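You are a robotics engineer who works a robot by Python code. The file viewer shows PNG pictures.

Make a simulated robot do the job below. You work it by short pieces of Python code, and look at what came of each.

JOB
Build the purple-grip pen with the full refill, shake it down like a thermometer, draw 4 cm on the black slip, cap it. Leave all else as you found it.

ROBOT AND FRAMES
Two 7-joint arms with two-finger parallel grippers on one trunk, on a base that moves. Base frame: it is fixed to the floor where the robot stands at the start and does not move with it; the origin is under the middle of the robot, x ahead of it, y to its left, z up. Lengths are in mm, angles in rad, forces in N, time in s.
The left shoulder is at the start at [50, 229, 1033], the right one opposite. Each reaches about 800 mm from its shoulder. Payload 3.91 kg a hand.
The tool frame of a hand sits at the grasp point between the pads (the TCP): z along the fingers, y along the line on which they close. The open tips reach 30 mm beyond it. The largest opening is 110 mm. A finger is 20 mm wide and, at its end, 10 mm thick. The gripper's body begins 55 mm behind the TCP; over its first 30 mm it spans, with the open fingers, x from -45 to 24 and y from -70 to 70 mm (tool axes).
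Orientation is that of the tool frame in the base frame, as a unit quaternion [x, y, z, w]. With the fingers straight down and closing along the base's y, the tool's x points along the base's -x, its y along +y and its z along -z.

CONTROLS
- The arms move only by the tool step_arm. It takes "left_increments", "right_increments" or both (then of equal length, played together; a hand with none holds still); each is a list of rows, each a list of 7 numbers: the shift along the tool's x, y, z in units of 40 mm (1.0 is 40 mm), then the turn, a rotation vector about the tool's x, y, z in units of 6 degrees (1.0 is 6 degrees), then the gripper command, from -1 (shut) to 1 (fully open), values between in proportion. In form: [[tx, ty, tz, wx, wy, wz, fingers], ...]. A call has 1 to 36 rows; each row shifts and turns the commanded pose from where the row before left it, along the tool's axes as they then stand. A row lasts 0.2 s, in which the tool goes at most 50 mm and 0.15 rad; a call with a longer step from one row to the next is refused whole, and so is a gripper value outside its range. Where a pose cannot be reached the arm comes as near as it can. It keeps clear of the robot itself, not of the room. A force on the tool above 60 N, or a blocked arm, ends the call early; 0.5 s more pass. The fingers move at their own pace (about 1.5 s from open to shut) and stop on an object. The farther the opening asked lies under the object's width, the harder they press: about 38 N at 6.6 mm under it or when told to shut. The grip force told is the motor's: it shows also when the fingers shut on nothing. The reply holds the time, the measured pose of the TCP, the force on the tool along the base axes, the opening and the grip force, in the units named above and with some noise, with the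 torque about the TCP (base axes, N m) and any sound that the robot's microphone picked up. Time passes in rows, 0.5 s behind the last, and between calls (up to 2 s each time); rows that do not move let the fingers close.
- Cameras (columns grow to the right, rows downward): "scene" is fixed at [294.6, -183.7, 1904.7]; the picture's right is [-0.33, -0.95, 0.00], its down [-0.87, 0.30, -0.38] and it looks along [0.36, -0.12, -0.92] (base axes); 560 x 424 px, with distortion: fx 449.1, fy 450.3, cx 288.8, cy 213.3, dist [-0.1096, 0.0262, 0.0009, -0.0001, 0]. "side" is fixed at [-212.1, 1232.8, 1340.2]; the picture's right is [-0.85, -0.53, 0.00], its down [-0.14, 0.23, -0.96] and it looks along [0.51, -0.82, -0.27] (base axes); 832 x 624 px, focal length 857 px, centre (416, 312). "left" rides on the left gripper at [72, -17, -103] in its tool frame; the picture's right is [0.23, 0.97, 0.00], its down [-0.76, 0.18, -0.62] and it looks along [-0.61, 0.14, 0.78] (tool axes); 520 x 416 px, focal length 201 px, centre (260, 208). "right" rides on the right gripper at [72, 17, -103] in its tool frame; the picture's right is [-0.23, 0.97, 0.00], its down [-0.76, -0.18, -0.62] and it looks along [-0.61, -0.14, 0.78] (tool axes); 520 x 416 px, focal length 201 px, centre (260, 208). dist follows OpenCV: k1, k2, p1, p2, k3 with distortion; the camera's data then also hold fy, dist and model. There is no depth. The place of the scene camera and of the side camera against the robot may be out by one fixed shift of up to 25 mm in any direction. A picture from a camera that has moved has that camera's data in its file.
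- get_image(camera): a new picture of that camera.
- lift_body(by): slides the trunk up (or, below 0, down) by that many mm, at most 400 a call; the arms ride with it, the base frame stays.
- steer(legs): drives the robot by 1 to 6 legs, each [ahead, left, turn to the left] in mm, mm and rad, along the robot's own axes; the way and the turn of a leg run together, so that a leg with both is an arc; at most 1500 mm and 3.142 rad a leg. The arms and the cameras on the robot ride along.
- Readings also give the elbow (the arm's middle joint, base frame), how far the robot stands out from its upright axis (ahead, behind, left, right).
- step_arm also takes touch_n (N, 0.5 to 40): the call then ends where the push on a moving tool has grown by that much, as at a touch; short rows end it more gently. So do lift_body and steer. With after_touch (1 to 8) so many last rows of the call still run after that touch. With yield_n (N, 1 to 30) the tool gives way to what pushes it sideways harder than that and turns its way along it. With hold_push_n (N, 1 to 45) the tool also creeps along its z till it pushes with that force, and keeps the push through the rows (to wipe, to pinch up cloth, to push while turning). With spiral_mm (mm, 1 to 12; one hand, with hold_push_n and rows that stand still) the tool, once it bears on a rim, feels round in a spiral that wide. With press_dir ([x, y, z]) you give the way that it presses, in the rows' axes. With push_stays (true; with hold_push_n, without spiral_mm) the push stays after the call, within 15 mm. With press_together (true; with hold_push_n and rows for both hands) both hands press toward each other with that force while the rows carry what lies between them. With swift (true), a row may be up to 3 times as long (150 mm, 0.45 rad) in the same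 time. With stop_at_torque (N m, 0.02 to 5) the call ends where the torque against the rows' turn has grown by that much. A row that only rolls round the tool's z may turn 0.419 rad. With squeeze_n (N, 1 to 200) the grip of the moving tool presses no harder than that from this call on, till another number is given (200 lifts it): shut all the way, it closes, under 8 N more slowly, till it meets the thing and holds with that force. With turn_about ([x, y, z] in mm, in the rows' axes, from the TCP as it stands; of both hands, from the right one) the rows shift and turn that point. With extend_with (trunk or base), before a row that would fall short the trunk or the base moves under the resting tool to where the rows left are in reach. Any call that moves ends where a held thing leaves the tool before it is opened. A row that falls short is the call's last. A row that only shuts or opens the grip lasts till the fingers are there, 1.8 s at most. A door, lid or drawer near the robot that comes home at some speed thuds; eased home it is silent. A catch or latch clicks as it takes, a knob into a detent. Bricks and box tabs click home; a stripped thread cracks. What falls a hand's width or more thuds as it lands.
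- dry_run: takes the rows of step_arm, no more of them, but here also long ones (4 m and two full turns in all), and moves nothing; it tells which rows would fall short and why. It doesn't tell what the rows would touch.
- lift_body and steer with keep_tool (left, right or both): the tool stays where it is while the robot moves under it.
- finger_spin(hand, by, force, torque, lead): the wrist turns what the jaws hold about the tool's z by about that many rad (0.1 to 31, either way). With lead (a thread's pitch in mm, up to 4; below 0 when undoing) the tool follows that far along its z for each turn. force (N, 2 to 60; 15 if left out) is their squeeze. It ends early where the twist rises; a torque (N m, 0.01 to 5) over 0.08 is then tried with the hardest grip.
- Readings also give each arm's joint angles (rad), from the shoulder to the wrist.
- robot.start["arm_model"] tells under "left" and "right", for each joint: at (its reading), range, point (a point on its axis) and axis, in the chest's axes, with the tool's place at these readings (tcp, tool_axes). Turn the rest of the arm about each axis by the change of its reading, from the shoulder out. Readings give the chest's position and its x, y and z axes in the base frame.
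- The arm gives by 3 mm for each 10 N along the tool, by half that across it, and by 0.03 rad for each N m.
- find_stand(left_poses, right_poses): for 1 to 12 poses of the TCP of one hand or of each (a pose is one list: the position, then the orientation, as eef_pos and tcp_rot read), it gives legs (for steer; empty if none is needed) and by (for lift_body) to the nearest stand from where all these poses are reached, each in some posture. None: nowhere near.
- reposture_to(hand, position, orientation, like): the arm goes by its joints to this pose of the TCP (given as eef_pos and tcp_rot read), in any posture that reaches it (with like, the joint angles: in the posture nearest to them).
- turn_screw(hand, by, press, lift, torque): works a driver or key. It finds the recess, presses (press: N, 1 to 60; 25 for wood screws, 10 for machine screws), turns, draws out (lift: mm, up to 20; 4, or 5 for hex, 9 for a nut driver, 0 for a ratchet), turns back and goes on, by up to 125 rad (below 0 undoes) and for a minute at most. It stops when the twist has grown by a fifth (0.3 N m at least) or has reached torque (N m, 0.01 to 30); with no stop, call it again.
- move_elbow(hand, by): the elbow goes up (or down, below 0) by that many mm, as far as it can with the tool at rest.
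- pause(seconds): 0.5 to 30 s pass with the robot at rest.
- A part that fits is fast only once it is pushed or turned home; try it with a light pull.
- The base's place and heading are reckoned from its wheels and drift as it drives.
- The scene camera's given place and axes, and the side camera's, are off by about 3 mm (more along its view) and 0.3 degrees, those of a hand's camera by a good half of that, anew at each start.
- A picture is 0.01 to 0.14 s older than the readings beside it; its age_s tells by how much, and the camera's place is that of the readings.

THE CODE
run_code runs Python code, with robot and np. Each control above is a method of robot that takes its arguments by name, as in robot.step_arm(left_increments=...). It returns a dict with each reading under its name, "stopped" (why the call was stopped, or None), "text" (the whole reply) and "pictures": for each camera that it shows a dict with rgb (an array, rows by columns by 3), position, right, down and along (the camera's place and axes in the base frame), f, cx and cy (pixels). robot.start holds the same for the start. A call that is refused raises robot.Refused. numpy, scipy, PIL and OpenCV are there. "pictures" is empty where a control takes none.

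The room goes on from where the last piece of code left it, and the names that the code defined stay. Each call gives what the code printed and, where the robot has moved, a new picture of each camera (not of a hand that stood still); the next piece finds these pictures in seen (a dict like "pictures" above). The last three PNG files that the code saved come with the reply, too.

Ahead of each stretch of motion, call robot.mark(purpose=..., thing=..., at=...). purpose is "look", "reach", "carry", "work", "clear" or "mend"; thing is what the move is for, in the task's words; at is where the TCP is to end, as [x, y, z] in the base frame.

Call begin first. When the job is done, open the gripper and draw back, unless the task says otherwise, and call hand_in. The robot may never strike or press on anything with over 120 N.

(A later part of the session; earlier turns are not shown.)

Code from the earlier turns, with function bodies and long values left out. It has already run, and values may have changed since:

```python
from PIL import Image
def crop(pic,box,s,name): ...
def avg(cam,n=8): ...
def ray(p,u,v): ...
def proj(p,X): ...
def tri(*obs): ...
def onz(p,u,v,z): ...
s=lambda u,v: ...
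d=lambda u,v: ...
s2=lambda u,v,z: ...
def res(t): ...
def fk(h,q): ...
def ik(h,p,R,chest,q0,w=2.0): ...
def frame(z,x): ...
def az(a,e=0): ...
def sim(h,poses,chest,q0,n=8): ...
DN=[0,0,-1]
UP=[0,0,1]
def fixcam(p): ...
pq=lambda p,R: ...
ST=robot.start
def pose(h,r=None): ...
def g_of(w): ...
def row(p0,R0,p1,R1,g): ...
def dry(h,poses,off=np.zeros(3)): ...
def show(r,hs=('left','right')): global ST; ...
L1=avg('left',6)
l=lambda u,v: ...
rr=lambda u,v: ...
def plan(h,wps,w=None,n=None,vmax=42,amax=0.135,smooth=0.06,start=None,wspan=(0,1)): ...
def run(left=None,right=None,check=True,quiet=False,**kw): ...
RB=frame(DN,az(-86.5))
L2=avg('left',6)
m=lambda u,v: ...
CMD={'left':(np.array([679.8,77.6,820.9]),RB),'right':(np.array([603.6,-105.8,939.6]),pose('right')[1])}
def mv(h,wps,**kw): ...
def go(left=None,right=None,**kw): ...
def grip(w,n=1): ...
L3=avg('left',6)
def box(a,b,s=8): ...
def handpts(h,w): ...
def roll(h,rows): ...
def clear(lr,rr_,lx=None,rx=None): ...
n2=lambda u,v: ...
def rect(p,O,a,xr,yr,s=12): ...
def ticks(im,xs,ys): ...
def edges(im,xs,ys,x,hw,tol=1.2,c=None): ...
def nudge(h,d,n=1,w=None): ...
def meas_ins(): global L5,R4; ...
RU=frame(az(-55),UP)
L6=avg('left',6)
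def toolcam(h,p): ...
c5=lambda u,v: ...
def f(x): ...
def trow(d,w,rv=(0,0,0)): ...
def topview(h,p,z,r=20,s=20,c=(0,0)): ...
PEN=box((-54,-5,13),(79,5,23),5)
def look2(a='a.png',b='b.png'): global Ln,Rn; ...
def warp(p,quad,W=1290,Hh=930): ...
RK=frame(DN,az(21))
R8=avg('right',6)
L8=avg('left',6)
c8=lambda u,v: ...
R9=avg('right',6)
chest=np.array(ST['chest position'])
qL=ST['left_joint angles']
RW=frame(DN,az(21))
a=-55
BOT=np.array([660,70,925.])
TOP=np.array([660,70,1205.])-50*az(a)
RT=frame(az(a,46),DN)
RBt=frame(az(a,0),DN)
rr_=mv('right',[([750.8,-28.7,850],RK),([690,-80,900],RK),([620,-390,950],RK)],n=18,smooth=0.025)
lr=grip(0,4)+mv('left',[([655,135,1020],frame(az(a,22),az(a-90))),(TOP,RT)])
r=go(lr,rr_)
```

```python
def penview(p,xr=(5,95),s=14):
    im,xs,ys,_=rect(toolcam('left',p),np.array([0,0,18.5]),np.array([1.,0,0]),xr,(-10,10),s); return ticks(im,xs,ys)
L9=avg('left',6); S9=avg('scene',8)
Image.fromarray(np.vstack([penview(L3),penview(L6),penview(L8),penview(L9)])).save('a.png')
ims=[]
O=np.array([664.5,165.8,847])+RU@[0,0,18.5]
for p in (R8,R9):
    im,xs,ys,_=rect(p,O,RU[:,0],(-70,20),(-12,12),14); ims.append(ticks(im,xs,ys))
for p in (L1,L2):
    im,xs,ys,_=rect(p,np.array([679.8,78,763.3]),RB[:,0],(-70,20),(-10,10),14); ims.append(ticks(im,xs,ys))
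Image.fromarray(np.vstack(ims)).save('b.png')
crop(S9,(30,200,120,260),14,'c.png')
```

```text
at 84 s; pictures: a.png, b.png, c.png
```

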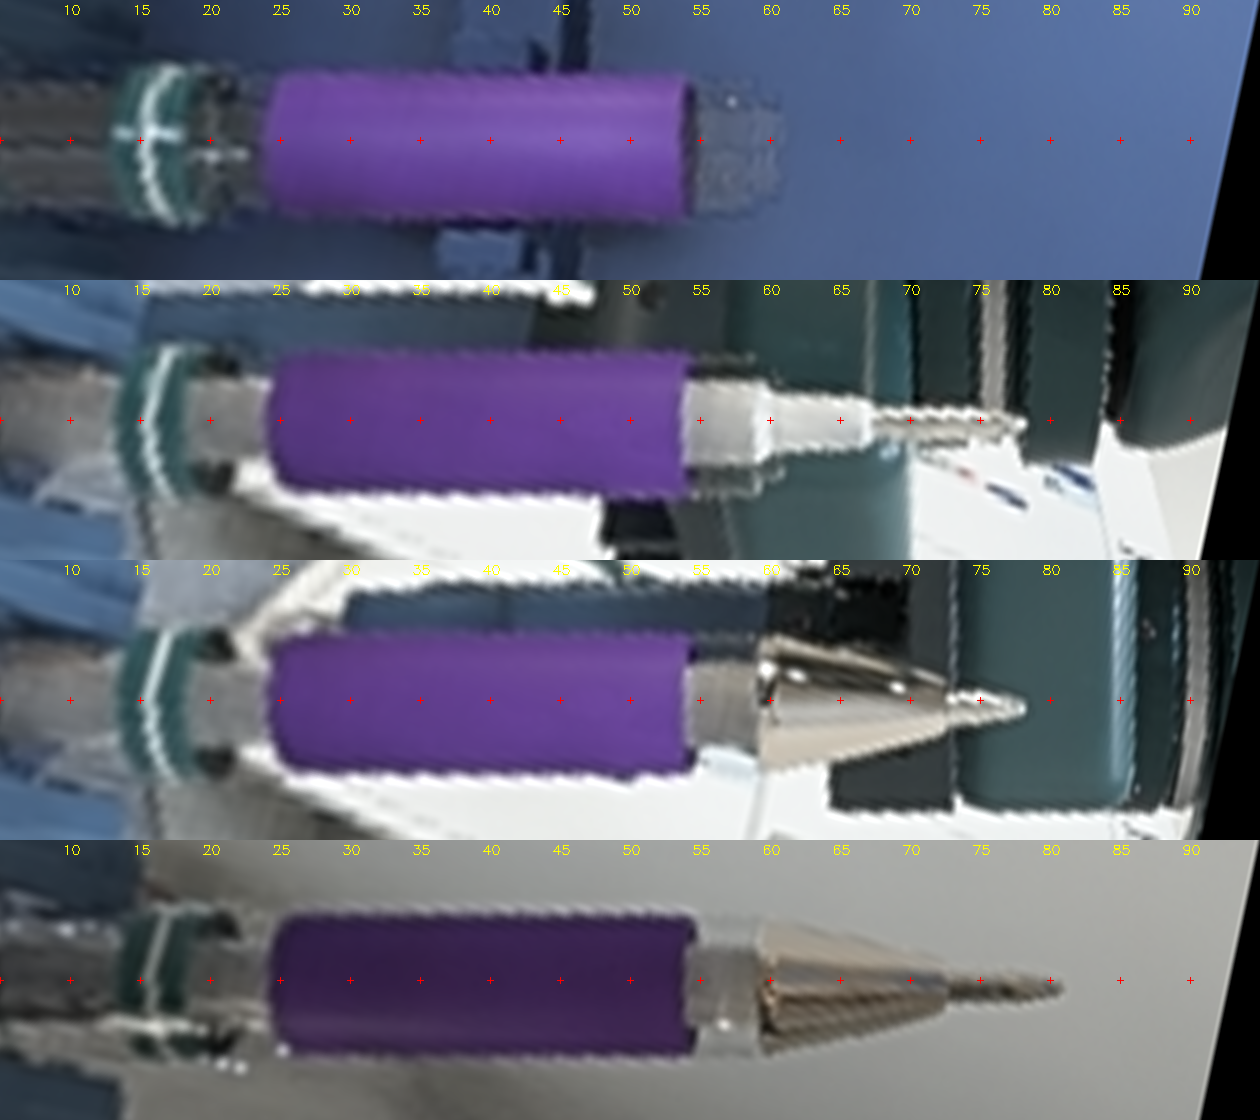

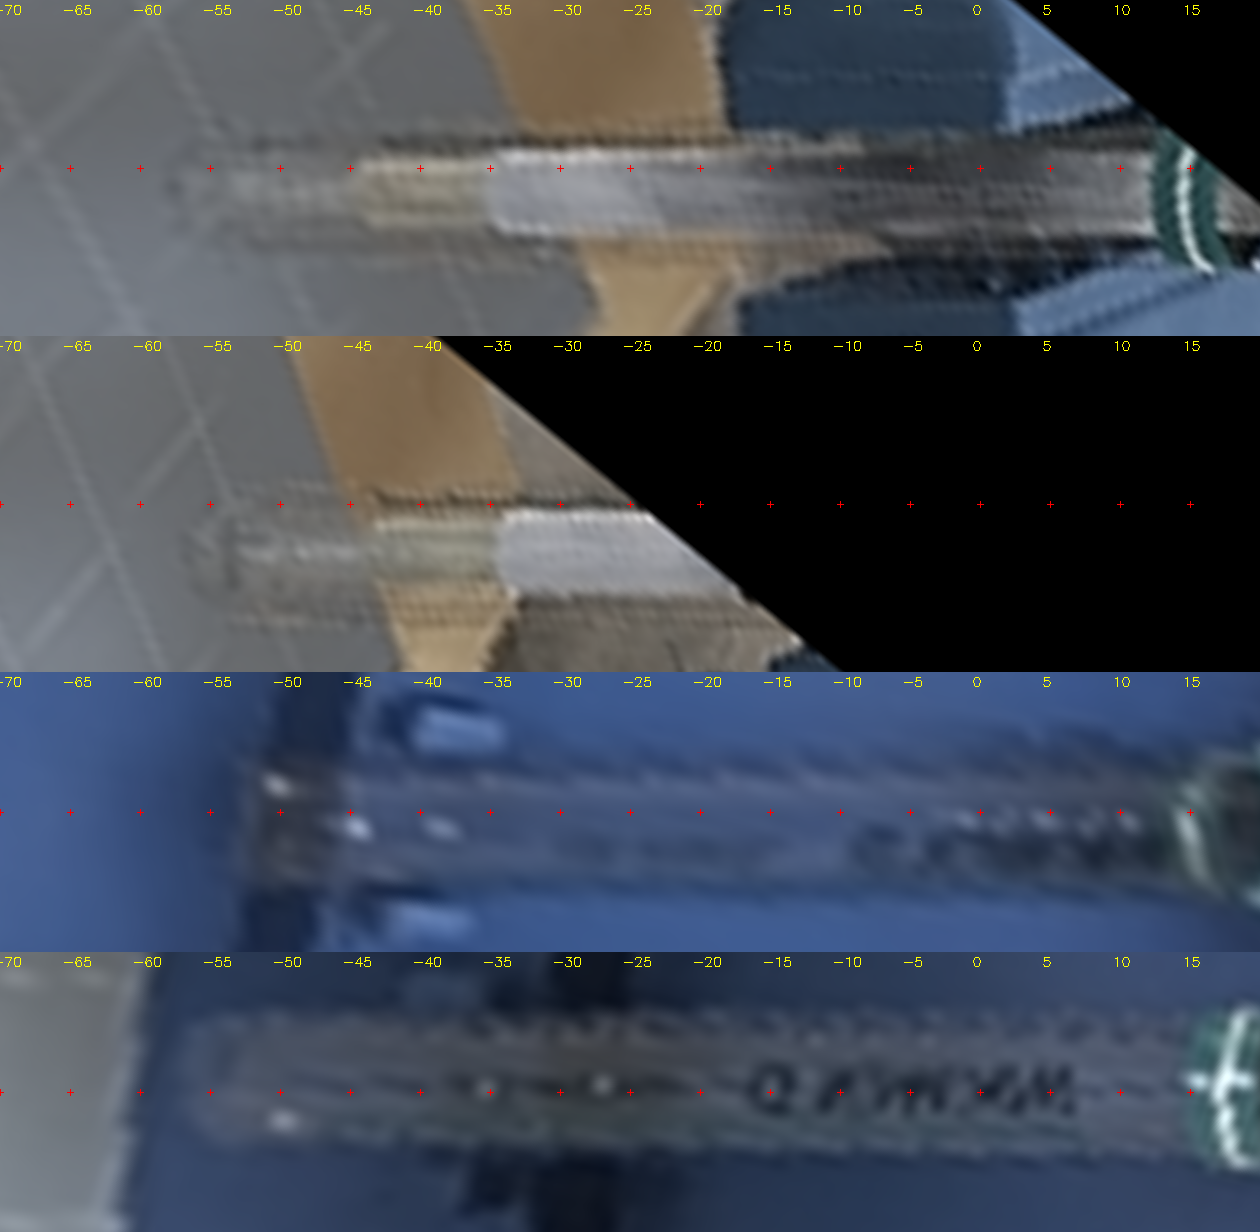

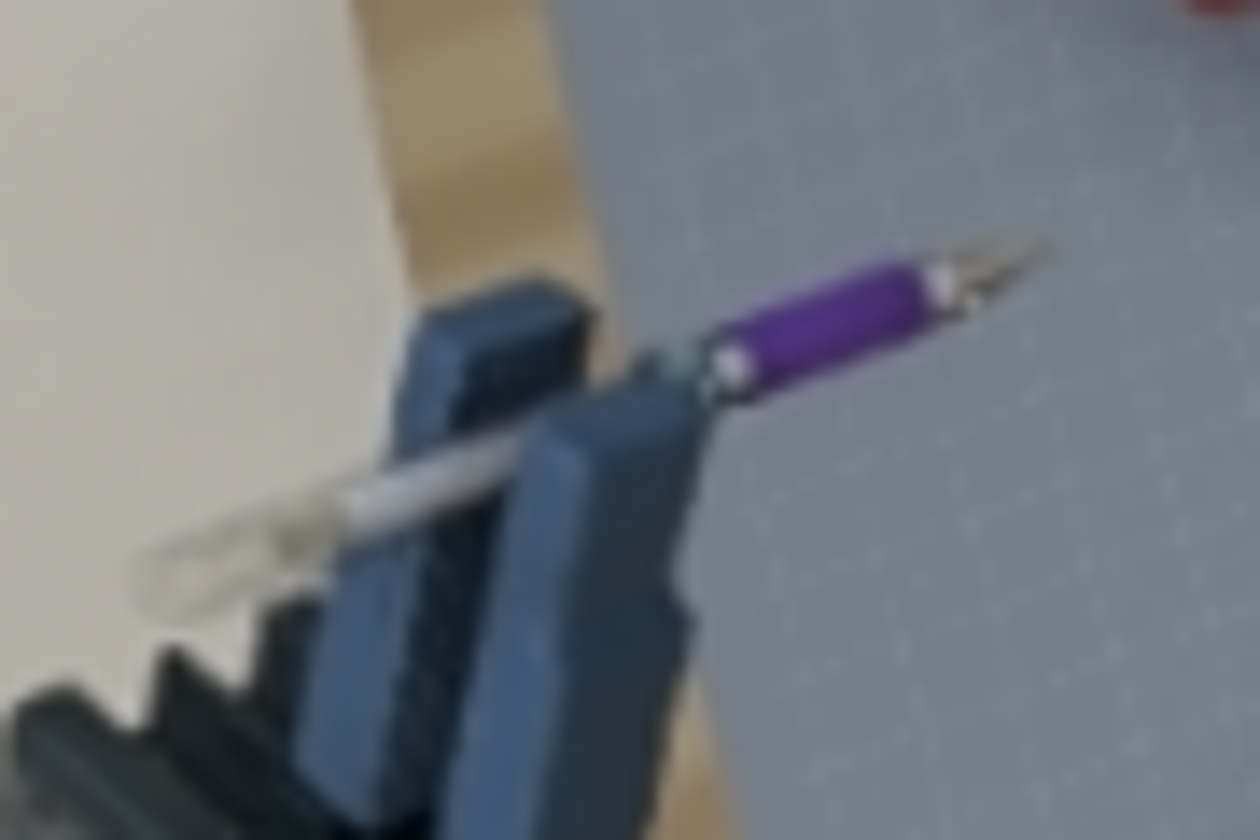

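```python
def sp(s_): return TOP+(BOT-TOP)*s_+az(a)*20*4*s_*(1-s_), frame(az(a,46*(1-s_)),DN)
seq=[0]+[0.5,1,0.55,0.25,0.07,0]*5+[0.5,1]
shake=[row(*sp(s0),*sp(s1),-1) for s0,s1 in zip(seq[:-1],seq[1:])]+grip(0,1)
print(np.array(shake[:6])*[40,40,40,6,6,6,1])
robot.mark(purpose='work',thing='pen, shaken down like a thermometer',at=BOT.tolist())
r=run(left=shake,swift=True); print(r['left_elbow'])
L10=avg('left',6); Image.fromarray(np.vstack([penview(L9),penview(L10)])).save('a.png')
```

```text
[[ 129.62   -0.    -69.45   -0.     23.      0.     -1.  ]
 [ 130.82    0.    -50.1     0.     23.     -0.     -1.  ]
 [-126.      0.     -2.7    -0.    -20.7     0.     -1.  ]
 [ -85.58    0.     11.17    0.    -13.8    -0.     -1.  ]
 [ -52.18   -0.     13.06   -0.     -8.28    0.     -1.  ]
 [ -20.3     0.      6.92    0.     -3.22   -0.     -1.  ]]
t 91.7 stopped None
  left [659.9, 71.2, 916.5] [0.326, 0.627, -0.326, 0.628] F [-0.5, -1.2, -0.5] T [-0.01, 0.02, 0.01] w 10.0 gf 37.8 q [1.082, 0.88, -1.648, 2.098, 2.059, 0.394, -0.962]
  right [619.2, -389.8, 950.6] [0.983, 0.184, -0.001, -0.001] F [0.6, 0.0, 0.6] T [0.01, 0.01, -0.02] w 12.0 gf 29.6 q [1.576, 1.401, -1.422, 1.787, -1.534, 1.721, 0.021]
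  * left joints allow a turn about the tool's z of [2.443, -4.887]
[452.1, 501.5, 993.5]
at 92 s; pictures: scene, left, side, a.png
```

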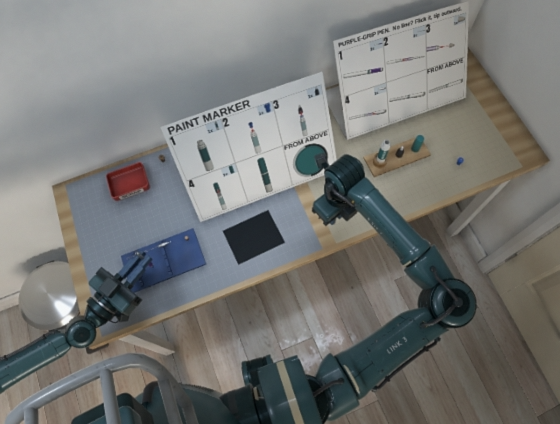

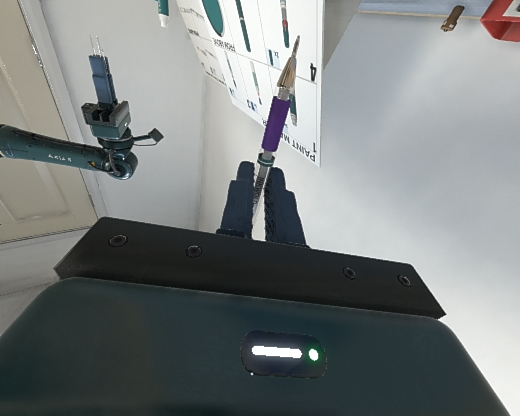

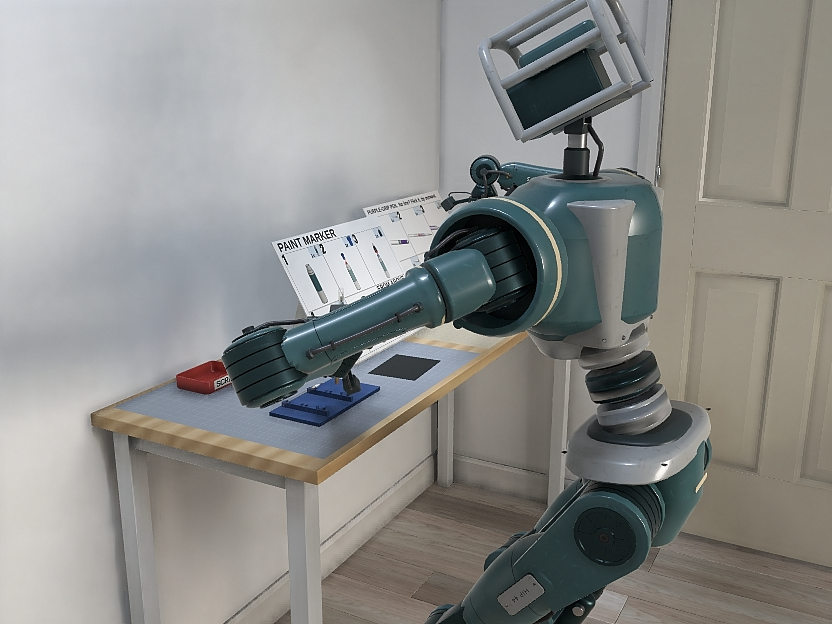

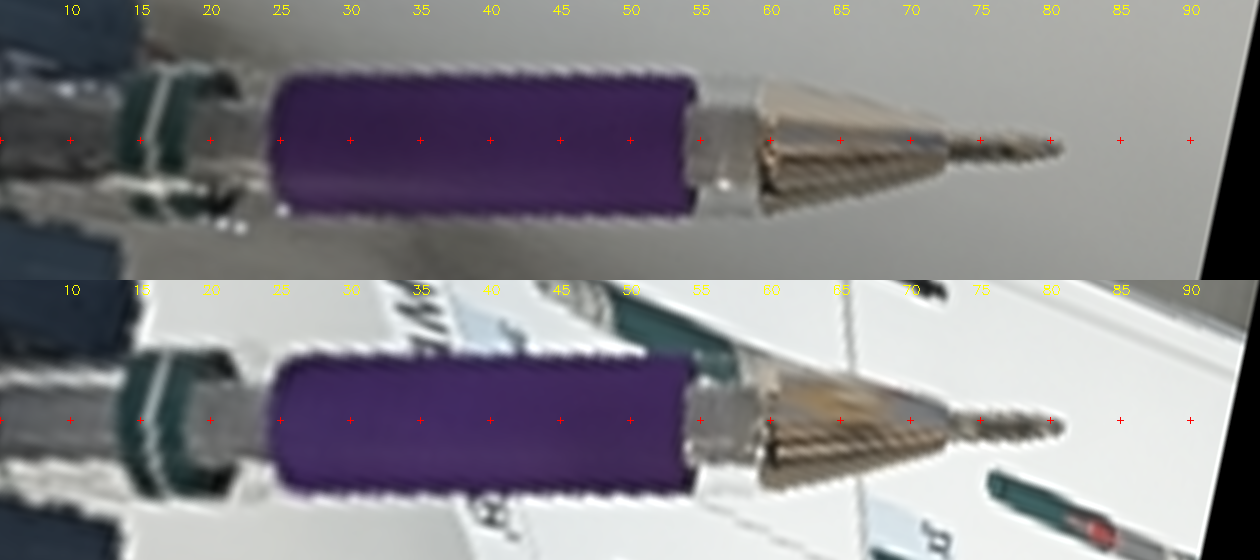

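```python
CMD['left']=pose('left'); CMD['right']=(pose('right')[0],RK)
TIP=np.array([79.5,0,18.5]); A0=np.array([692,-177,741.5]); DL=az(-82)
qL=ST['left_joint angles']
for ad,ac in [(-25,-65),(-50,-65),(-65,-65),(-75,-70),(-82,-70)]:
    RD=frame(az(ad,-25),DN); p0=A0-RD@TIP
    LP=[('hov',p0+[0,0,40],RD),('d0',p0,RD),('d1',p0+42*DL,RD),('up',p0+42*DL+[0,0,35],RD),('mid',[680,-130,870],frame(az((ad+ac)/2,-12),az((ad+ac)/2-90))),('cap',[650,-50,845],frame(az(ac),UP)),('lay',[680,78,830],RB)]
    print(ad,ac); dry('left',LP); sim('left',LP[:3],chest,qL,n=12)
```

```text
-25 -65
left left hand would fall short: row 1, 2, 3, 4, 5, 6, 7 (row 1: joint 5 at its end (1 is at the shoulder); short by 138.0 mm and 0.349 rad; another posture of the arm reaches the last pose; with extend_with the robot looks for a place from which the rows are in reach)
left hov [ 0.56 -0.37 -1.02  1.33  2.71  1.04 -2.35] err 0.0 max 7.6 elbow [426. 149. 858.]
left d0 [ 0.53 -0.35 -1.04  1.25  2.65  0.95 -2.28] err 0.0 max 0.0 elbow [418. 153. 851.]
left d1 [ 0.84 -0.4  -1.37  1.02  2.86  0.98 -1.92] err 0.9 max 0.9 elbow [475. 137. 909.]
-50 -65
left left hand would fall short: row 1, 2, 3, 4, 5 (row 1: joint 3, 5 at its end (1 is at the shoulder); short by 78.0 mm and 0.122 rad; another posture of the arm reaches the last pose; with extend_with the robot looks for a place from which the rows are in reach)
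left hov [ 1.88 -0.4  -2.52  1.39  2.86  0.54 -0.32] err 21.1 max 21.1 elbow [ 538.  145. 1161.]
left d0 [ 1.73 -0.4  -2.53  1.31  2.86  0.57 -0.41] err 17.9 max 20.9 elbow [ 545.  145. 1120.]
left d1 [ 1.57 -0.4  -2.39  1.11  2.86  0.47 -0.62] err 24.5 max 24.5 elbow [ 545.  143. 1076.]
-65 -65
left every row is in reach
left hov [ 1.67 -0.17 -2.21  1.35  2.86  0.29 -0.88] err 0.0 max 0.0 elbow [ 568.  207. 1109.]
left d0 [ 1.54 -0.18 -2.2   1.27  2.77  0.29 -0.89] err 0.0 max 0.0 elbow [ 567.  206. 1069.]
left d1 [ 1.5  -0.31 -2.21  1.08  2.8   0.22 -0.88] err 0.0 max 0.0 elbow [ 554.  166. 1059.]
-75 -70
left every row is in reach
left hov [ 1.53 -0.08 -2.04  1.28  2.77  0.04 -1.07] err 0.0 max 0.0 elbow [ 572.  232. 1071.]
left d0 [ 1.4  -0.09 -2.    1.2   2.7   0.02 -1.14] err 0.0 max 0.0 elbow [ 566.  231. 1031.]
left d1 [ 1.36 -0.23 -1.98  0.99  2.7  -0.05 -1.13] err 0.0 max 0.0 elbow [ 555.  187. 1022.]
-82 -70
left every row is in reach
left hov [ 1.44 -0.05 -1.9   1.2   2.54 -0.17 -1.04] err 0.0 max 0.0 elbow [ 570.  241. 1044.]
left d0 [ 1.31 -0.07 -1.85  1.12  2.51 -0.19 -1.14] err 0.0 max 0.0 elbow [ 561.  237. 1006.]
left d1 [ 1.27 -0.22 -1.82  0.9   2.51 -0.26 -1.16] err 0.0 max 0.0 elbow [549. 190. 998.]
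at 92 s; pictures: scene, side
```

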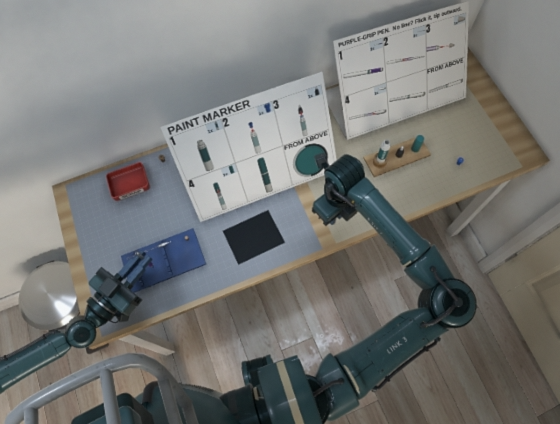

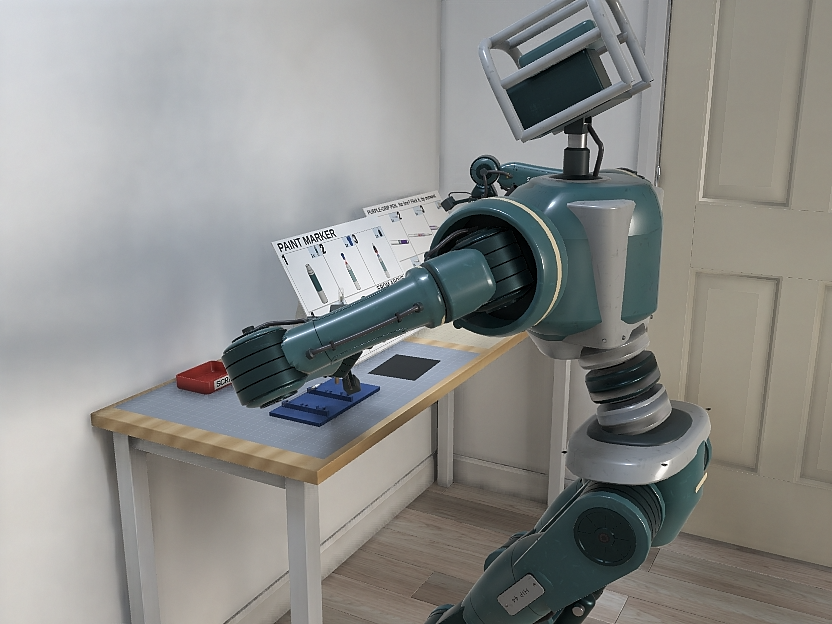

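```python
RD=frame(az(-80,-28),DN); p0=A0-RD@TIP
lr=mv('left',[(p0+[0,25,55],RD),(p0+[0,0,13],RD)],n=12)
clear(lr,[],PEN)
robot.mark(purpose='carry',thing='pen to the black slip',at=p0.tolist())
r=go(lr); print(r['left_elbow'])
L11=avg('left',6); R11=avg('right',6); D11=avg('side',4)
crop(D11,(330,310,460,400),8,'a.png')
```

```text
gap [356. 337. 310. 281. 253. 227. 202. 181. 165. 164. 158. 156.]
zmin [[811. 811. 812. 813. 814. 810. 805. 800. 794. 778. 759. 753.]
 [921. 921. 921. 921. 921. 921. 921. 921. 921. 921. 921. 921.]]
t 95.2 stopped None
  left [695.0, -198.2, 841.0] [0.552, 0.657, -0.33, 0.393] F [0.0, 0.7, -0.4] T [0.01, 0.03, 0.0] w 10.0 gf 37.7 q [1.428, -0.096, -1.943, 1.169, 2.299, -0.145, -0.77]
  right [619.2, -389.8, 950.6] [0.983, 0.184, -0.001, -0.001] F [-1.3, -0.1, -0.2] T [0.01, 0.01, -0.02] w 12.0 gf 29.6 q [1.574, 1.403, -1.422, 1.787, -1.536, 1.719, 0.021]
  * left joints allow a turn about the tool's z of [2.443, -4.189]
   err left [-0.64 -0.53  7.62] [ 0.24  0.03 -0.06]
[570.5, 229.7, 1043.3]
at 95 s; pictures: scene, left, side, a.png
```

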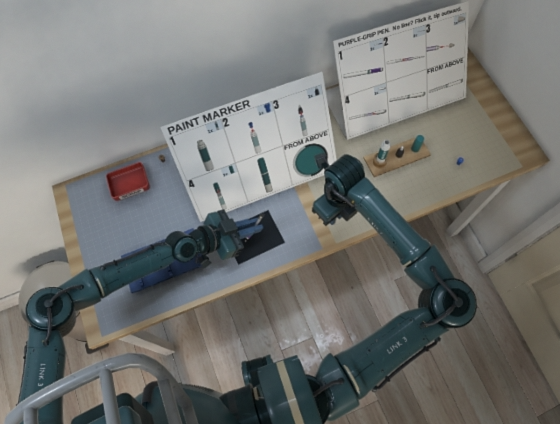

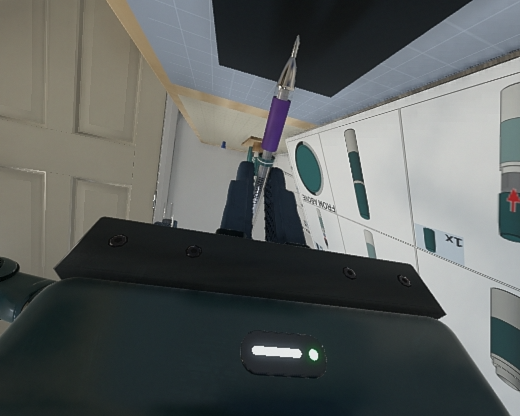

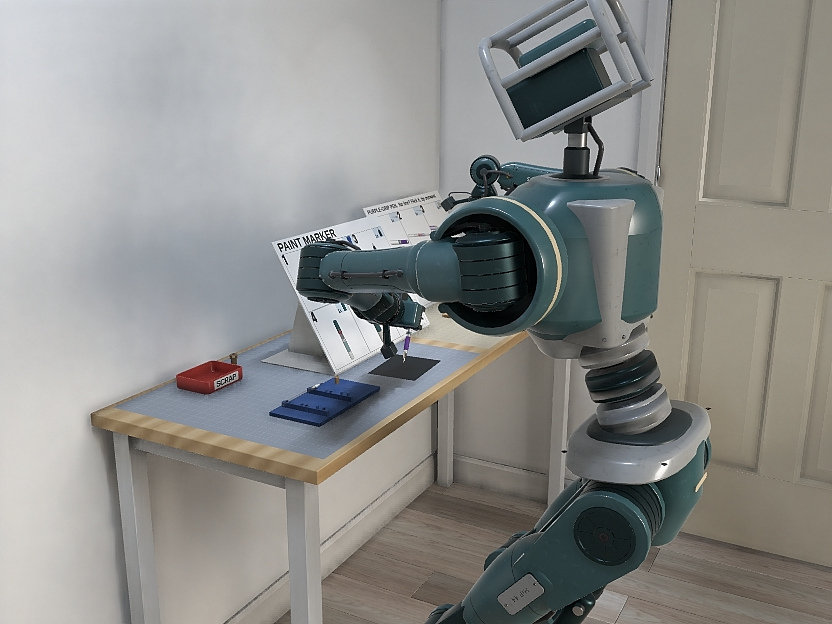

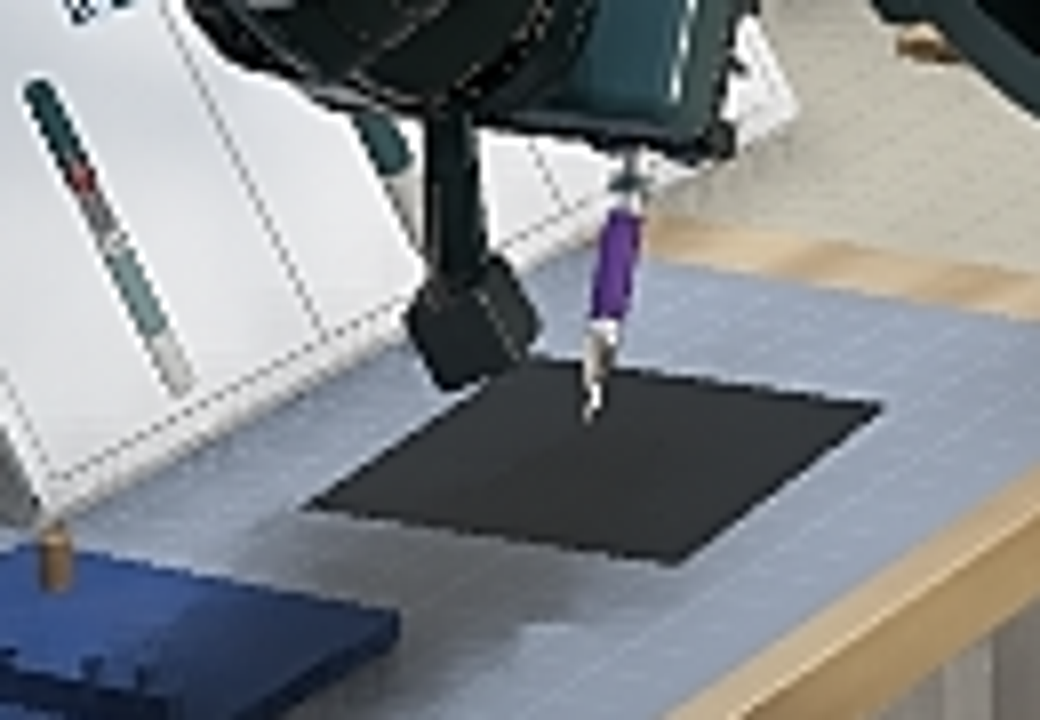

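```python
dn=RD.T@np.array([0,0,-1.])
robot.mark(purpose='work',thing='pen, drawing 4 cm on the black slip',at=(p0+41*DL).tolist())
r=run(left=[trow(dn*4.5,0)]*4+[trow(dn*0.8,0)]*13,touch_n=1.8,quiet=True)
L12=avg('left',6); crop(L12,(240,0,360,110),9,'a.png')
```

```text
t 98.8 stopped stopped in row 15 (left hand): the force on the tool changed by as much as was asked; the commanded pose now lies on the row's line, as far along as the tool got
  left [693.4, -197.6, 818.4] [0.551, 0.656, -0.331, 0.395] F [0.2, 0.2, 0.5] T [0.0, -0.02, -0.02] w 10.0 gf 37.9 q [1.342, -0.101, -1.902, 1.114, 2.26, -0.169, -0.822]
  * left joints allow a turn about the tool's z of [2.443, -4.189]
  * heard snap
  * stopped in row 15 (left hand) the force on the tool changed by as much as was asked; the commanded pose now lies on the row's line, as far along as the tool got
at 99 s; pictures: scene, left, side, a.png
```

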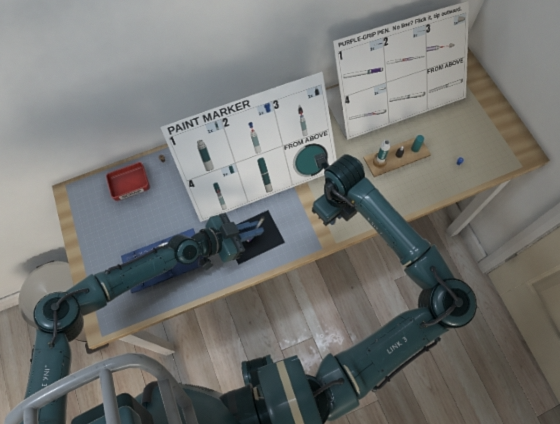

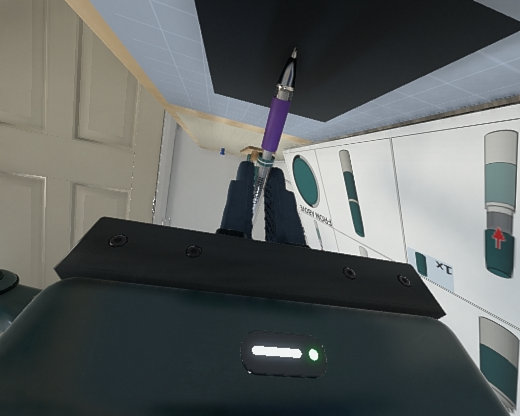

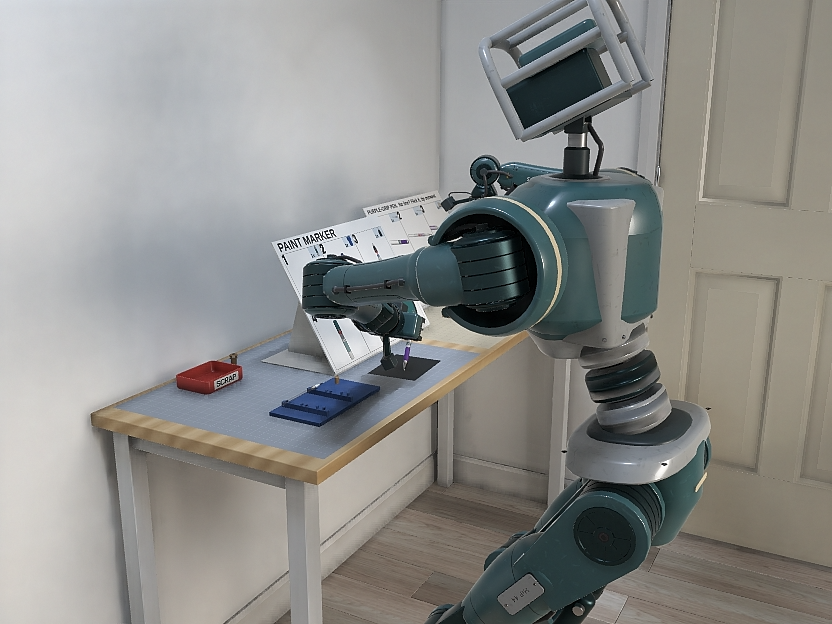

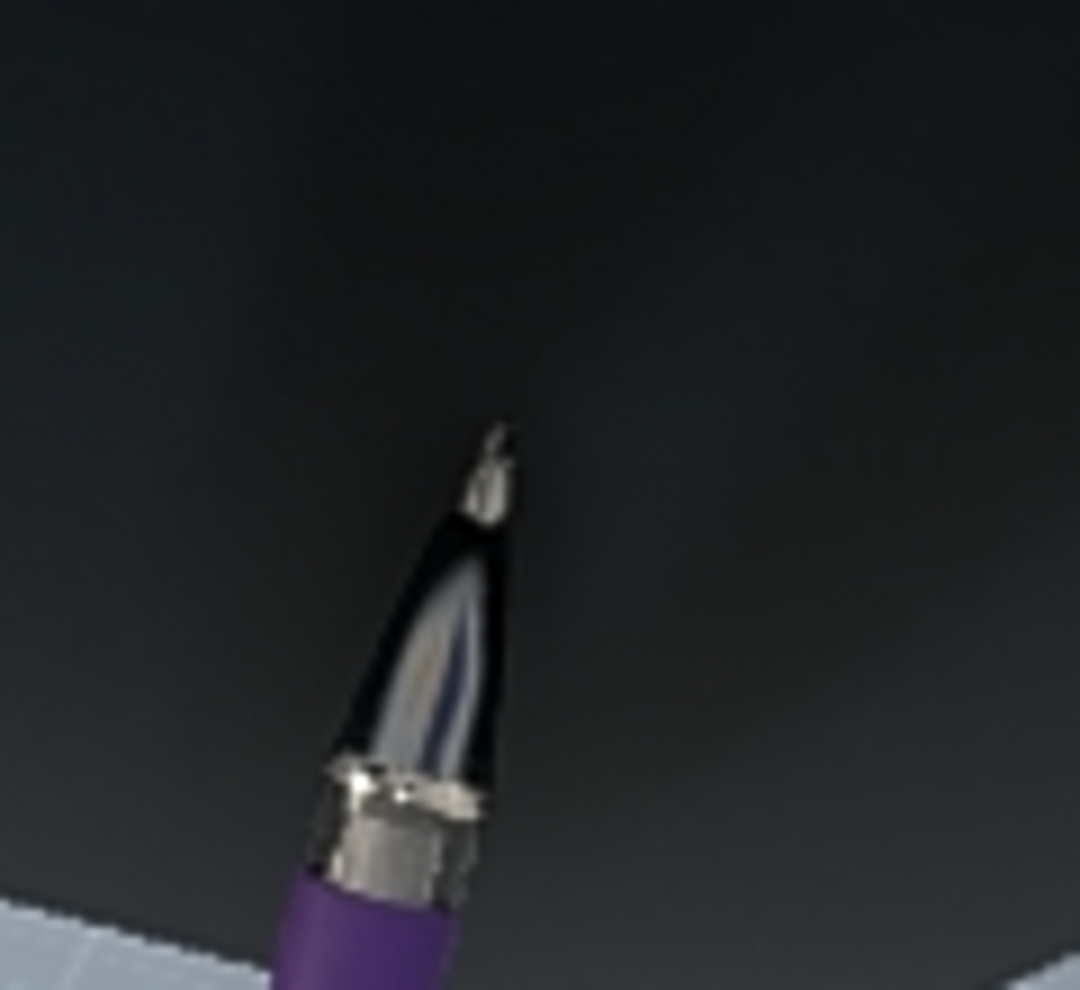

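```python
b=dict(L12); b['rgb']=255*(L12['rgb']/255)**0.6
Image.fromarray(np.vstack([penview(L8),penview(L10),penview(b)])).save('a.png')
print(ST['text'])
```

```text
time_s: 98.8
left_eef_pos: [693.4, -197.6, 818.4]
left_tcp_rot: [0.551, 0.656, -0.331, 0.395]
left_contact_force: [0.2, 0.2, 0.5]
left_wrist_torque: [0.0, -0.02, -0.02]
left_gripper_width: 10.0
left_grip_force: 37.9
left_joint angles: [1.342, -0.101, -1.902, 1.114, 2.26, -0.169, -0.822]
left_elbow: [565.5, 224.8, 1020.1]
right_eef_pos: [619.2, -389.8, 950.6]
right_tcp_rot: [0.983, 0.184, -0.001, -0.001]
right_contact_force: [0.5, -0.3, 0.6]
right_wrist_torque: [0.03, -0.03, -0.01]
right_gripper_width: 12.0
right_grip_force: 30.2
right_joint angles: [1.574, 1.403, -1.422, 1.787, -1.536, 1.719, 0.021]
right_elbow: [337.2, -485.6, 1098.4]
left joints allow a turn about the tool's z of: [2.443, -4.189]
trunk travel left (down, up): [-313.0, 190.0]
robot x, y, heading: [211.7, 50.8, 0.002]
stands out: [527.0, 295.0, 295.0, 590.0]
chest position: [217.1, 46.8, 1093.2]
chest axes: [[1.0, 0.0019, 0.0001], [-0.0019, 1.0, 0.0], [-0.0001, 0.0, 1.0]]
heard: snap
stopped in row 15 (left hand): the force on the tool changed by as much as was asked; the commanded pose now lies on the row's line, as far along as the tool got
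at 99 s; pictures: a.png
```

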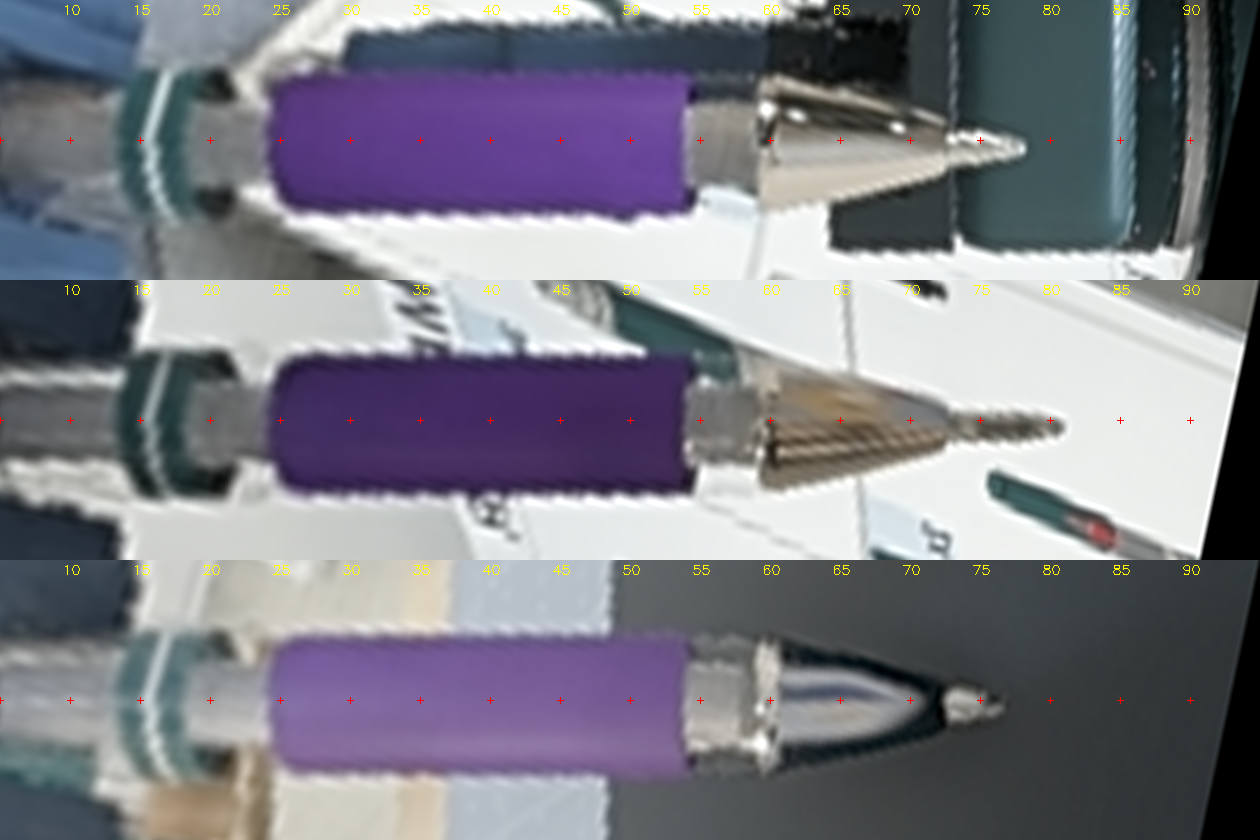

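```python
CMD['left']=pose('left'); PT=CMD['left'][0].copy()
lr=mv('left',[(PT+[0,5,45],RD),(TOP,RT)],smooth=0.04)
clear(lr,[],PEN)
robot.mark(purpose='mend',thing='pen, shaken again now that the refill is seated',at=TOP.tolist())
r=go(lr,quiet=True)
if r is not None and not r['stopped']:
    L13=avg('left',4)
    robot.mark(purpose='work',thing='pen, shaken down like a thermometer',at=BOT.tolist())
    print(r['left_elbow'])
    Image.fromarray(np.vstack([penview(L9),penview(L13)])).save('a.png')
    R13=avg('right',6); crop(R13,(30,0,200,80),7,'b.png')
```

```text
gap [158. 156. 149. 156. 175. 194. 216. 239. 263. 283. 303. 323. 348. 369. 376.]
zmin [[ 747.  775.  806.  834.  856.  873.  890.  905.  921.  939.  959.  975.  987.  997. 1001.]
 [ 921.  921.  921.  921.  921.  921.  921.  921.  921.  921.  921.  921.  921.  921.  921.]]
t 102.2 stopped None
  left [634.1, 107.7, 1204.3] [0.172, 0.334, -0.427, 0.822] F [0.7, -0.7, 0.5] T [0.0, 0.01, -0.01] w 10.0 gf 38.0 q [1.351, 0.883, -1.421, 2.25, 1.829, 0.805, -0.557]
  * left joints allow a turn about the tool's z of [2.443, -4.887]
   err left [ 2.78 -3.26 -0.7 ] [0.04 0.2  0.16]
[474.0, 503.2, 1049.8]
at 102 s; pictures: scene, left, side, a.png, b.png
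```

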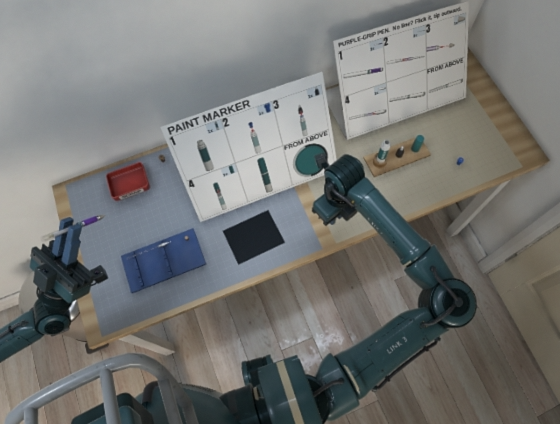

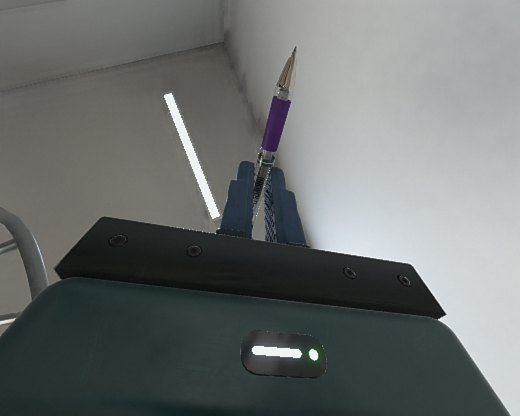

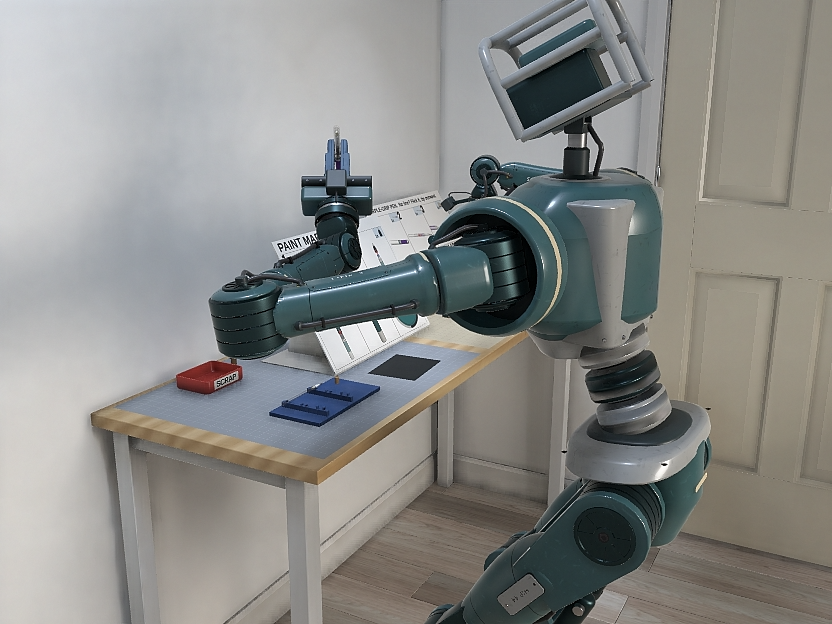

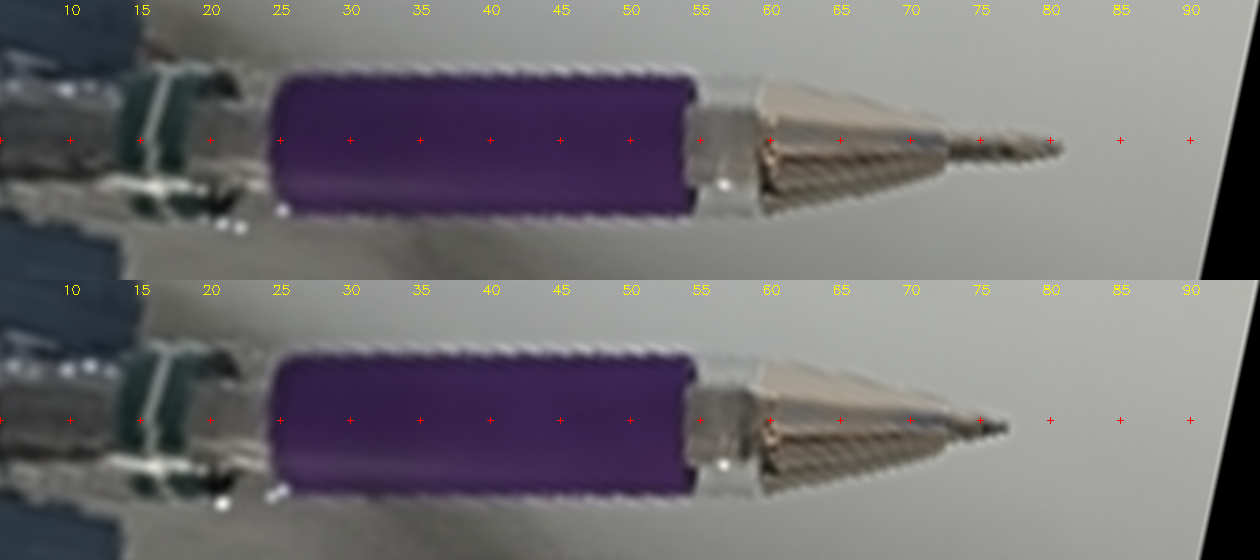

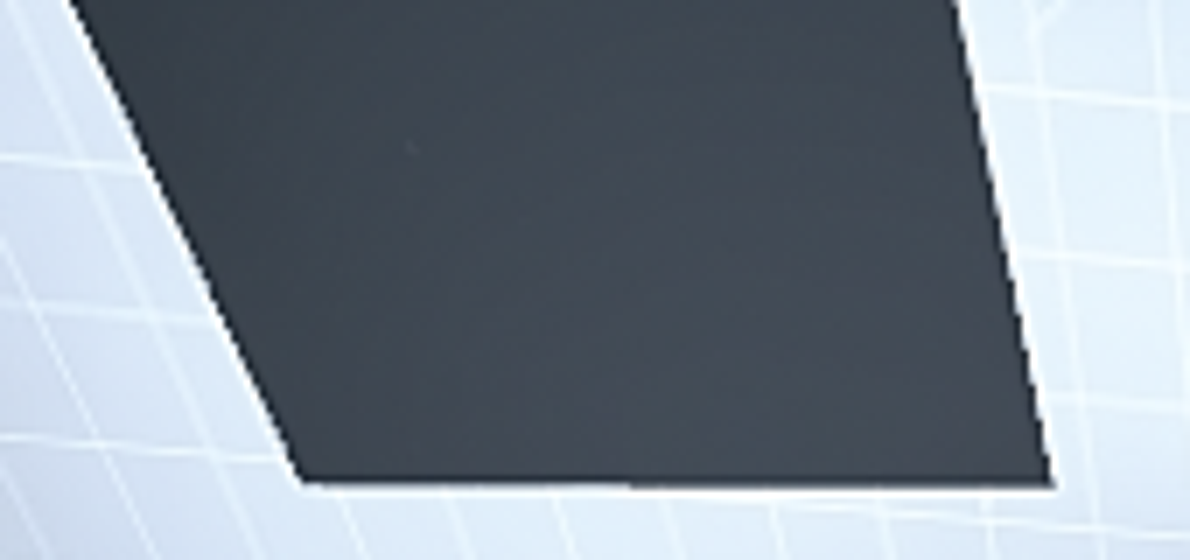

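```python
r=run(left=shake,swift=True,quiet=True)
if r is not None and not r['stopped']:
    L14=avg('left',4)
    CMD['left']=(BOT+[3,-3,-1],RBt)
    lr=mv('left',[(PT+[0,25,55],RD),(PT+[0,0,14],RD)],n=12)
    robot.mark(purpose='carry',thing='pen to the black slip',at=PT.tolist())
    r=go(lr,quiet=True)
    L15=avg('left',4); b=dict(L15); b['rgb']=255*(L15['rgb']/255)**0.6
    Image.fromarray(np.vstack([penview(L13),penview(L14),penview(b)])).save('a.png')
```

```text
t 109.1 stopped None
  left [663.9, 65.0, 928.7] [0.325, 0.628, -0.325, 0.627] F [0.1, 0.2, 0.1] T [0.0, 0.0, -0.03] w 10.0 gf 37.7 q [1.257, 0.845, -1.805, 2.105, 2.114, 0.475, -0.92]
  * left joints allow a turn about the tool's z of [2.443, -4.887]
t 112.0 stopped None
  left [692.8, -194.8, 833.3] [0.55, 0.656, -0.332, 0.396] F [-0.1, 0.2, 0.0] T [-0.01, -0.01, -0.01] w 10.0 gf 38.1 q [1.426, -0.093, -1.967, 1.176, 2.419, -0.12, -0.881]
  * left joints allow a turn about the tool's z of [2.443, -4.189]
   err left [-0.6  2.8  0.9] [-0.23 -0.04  0.05]
at 112 s; pictures: scene, left, side, a.png
```

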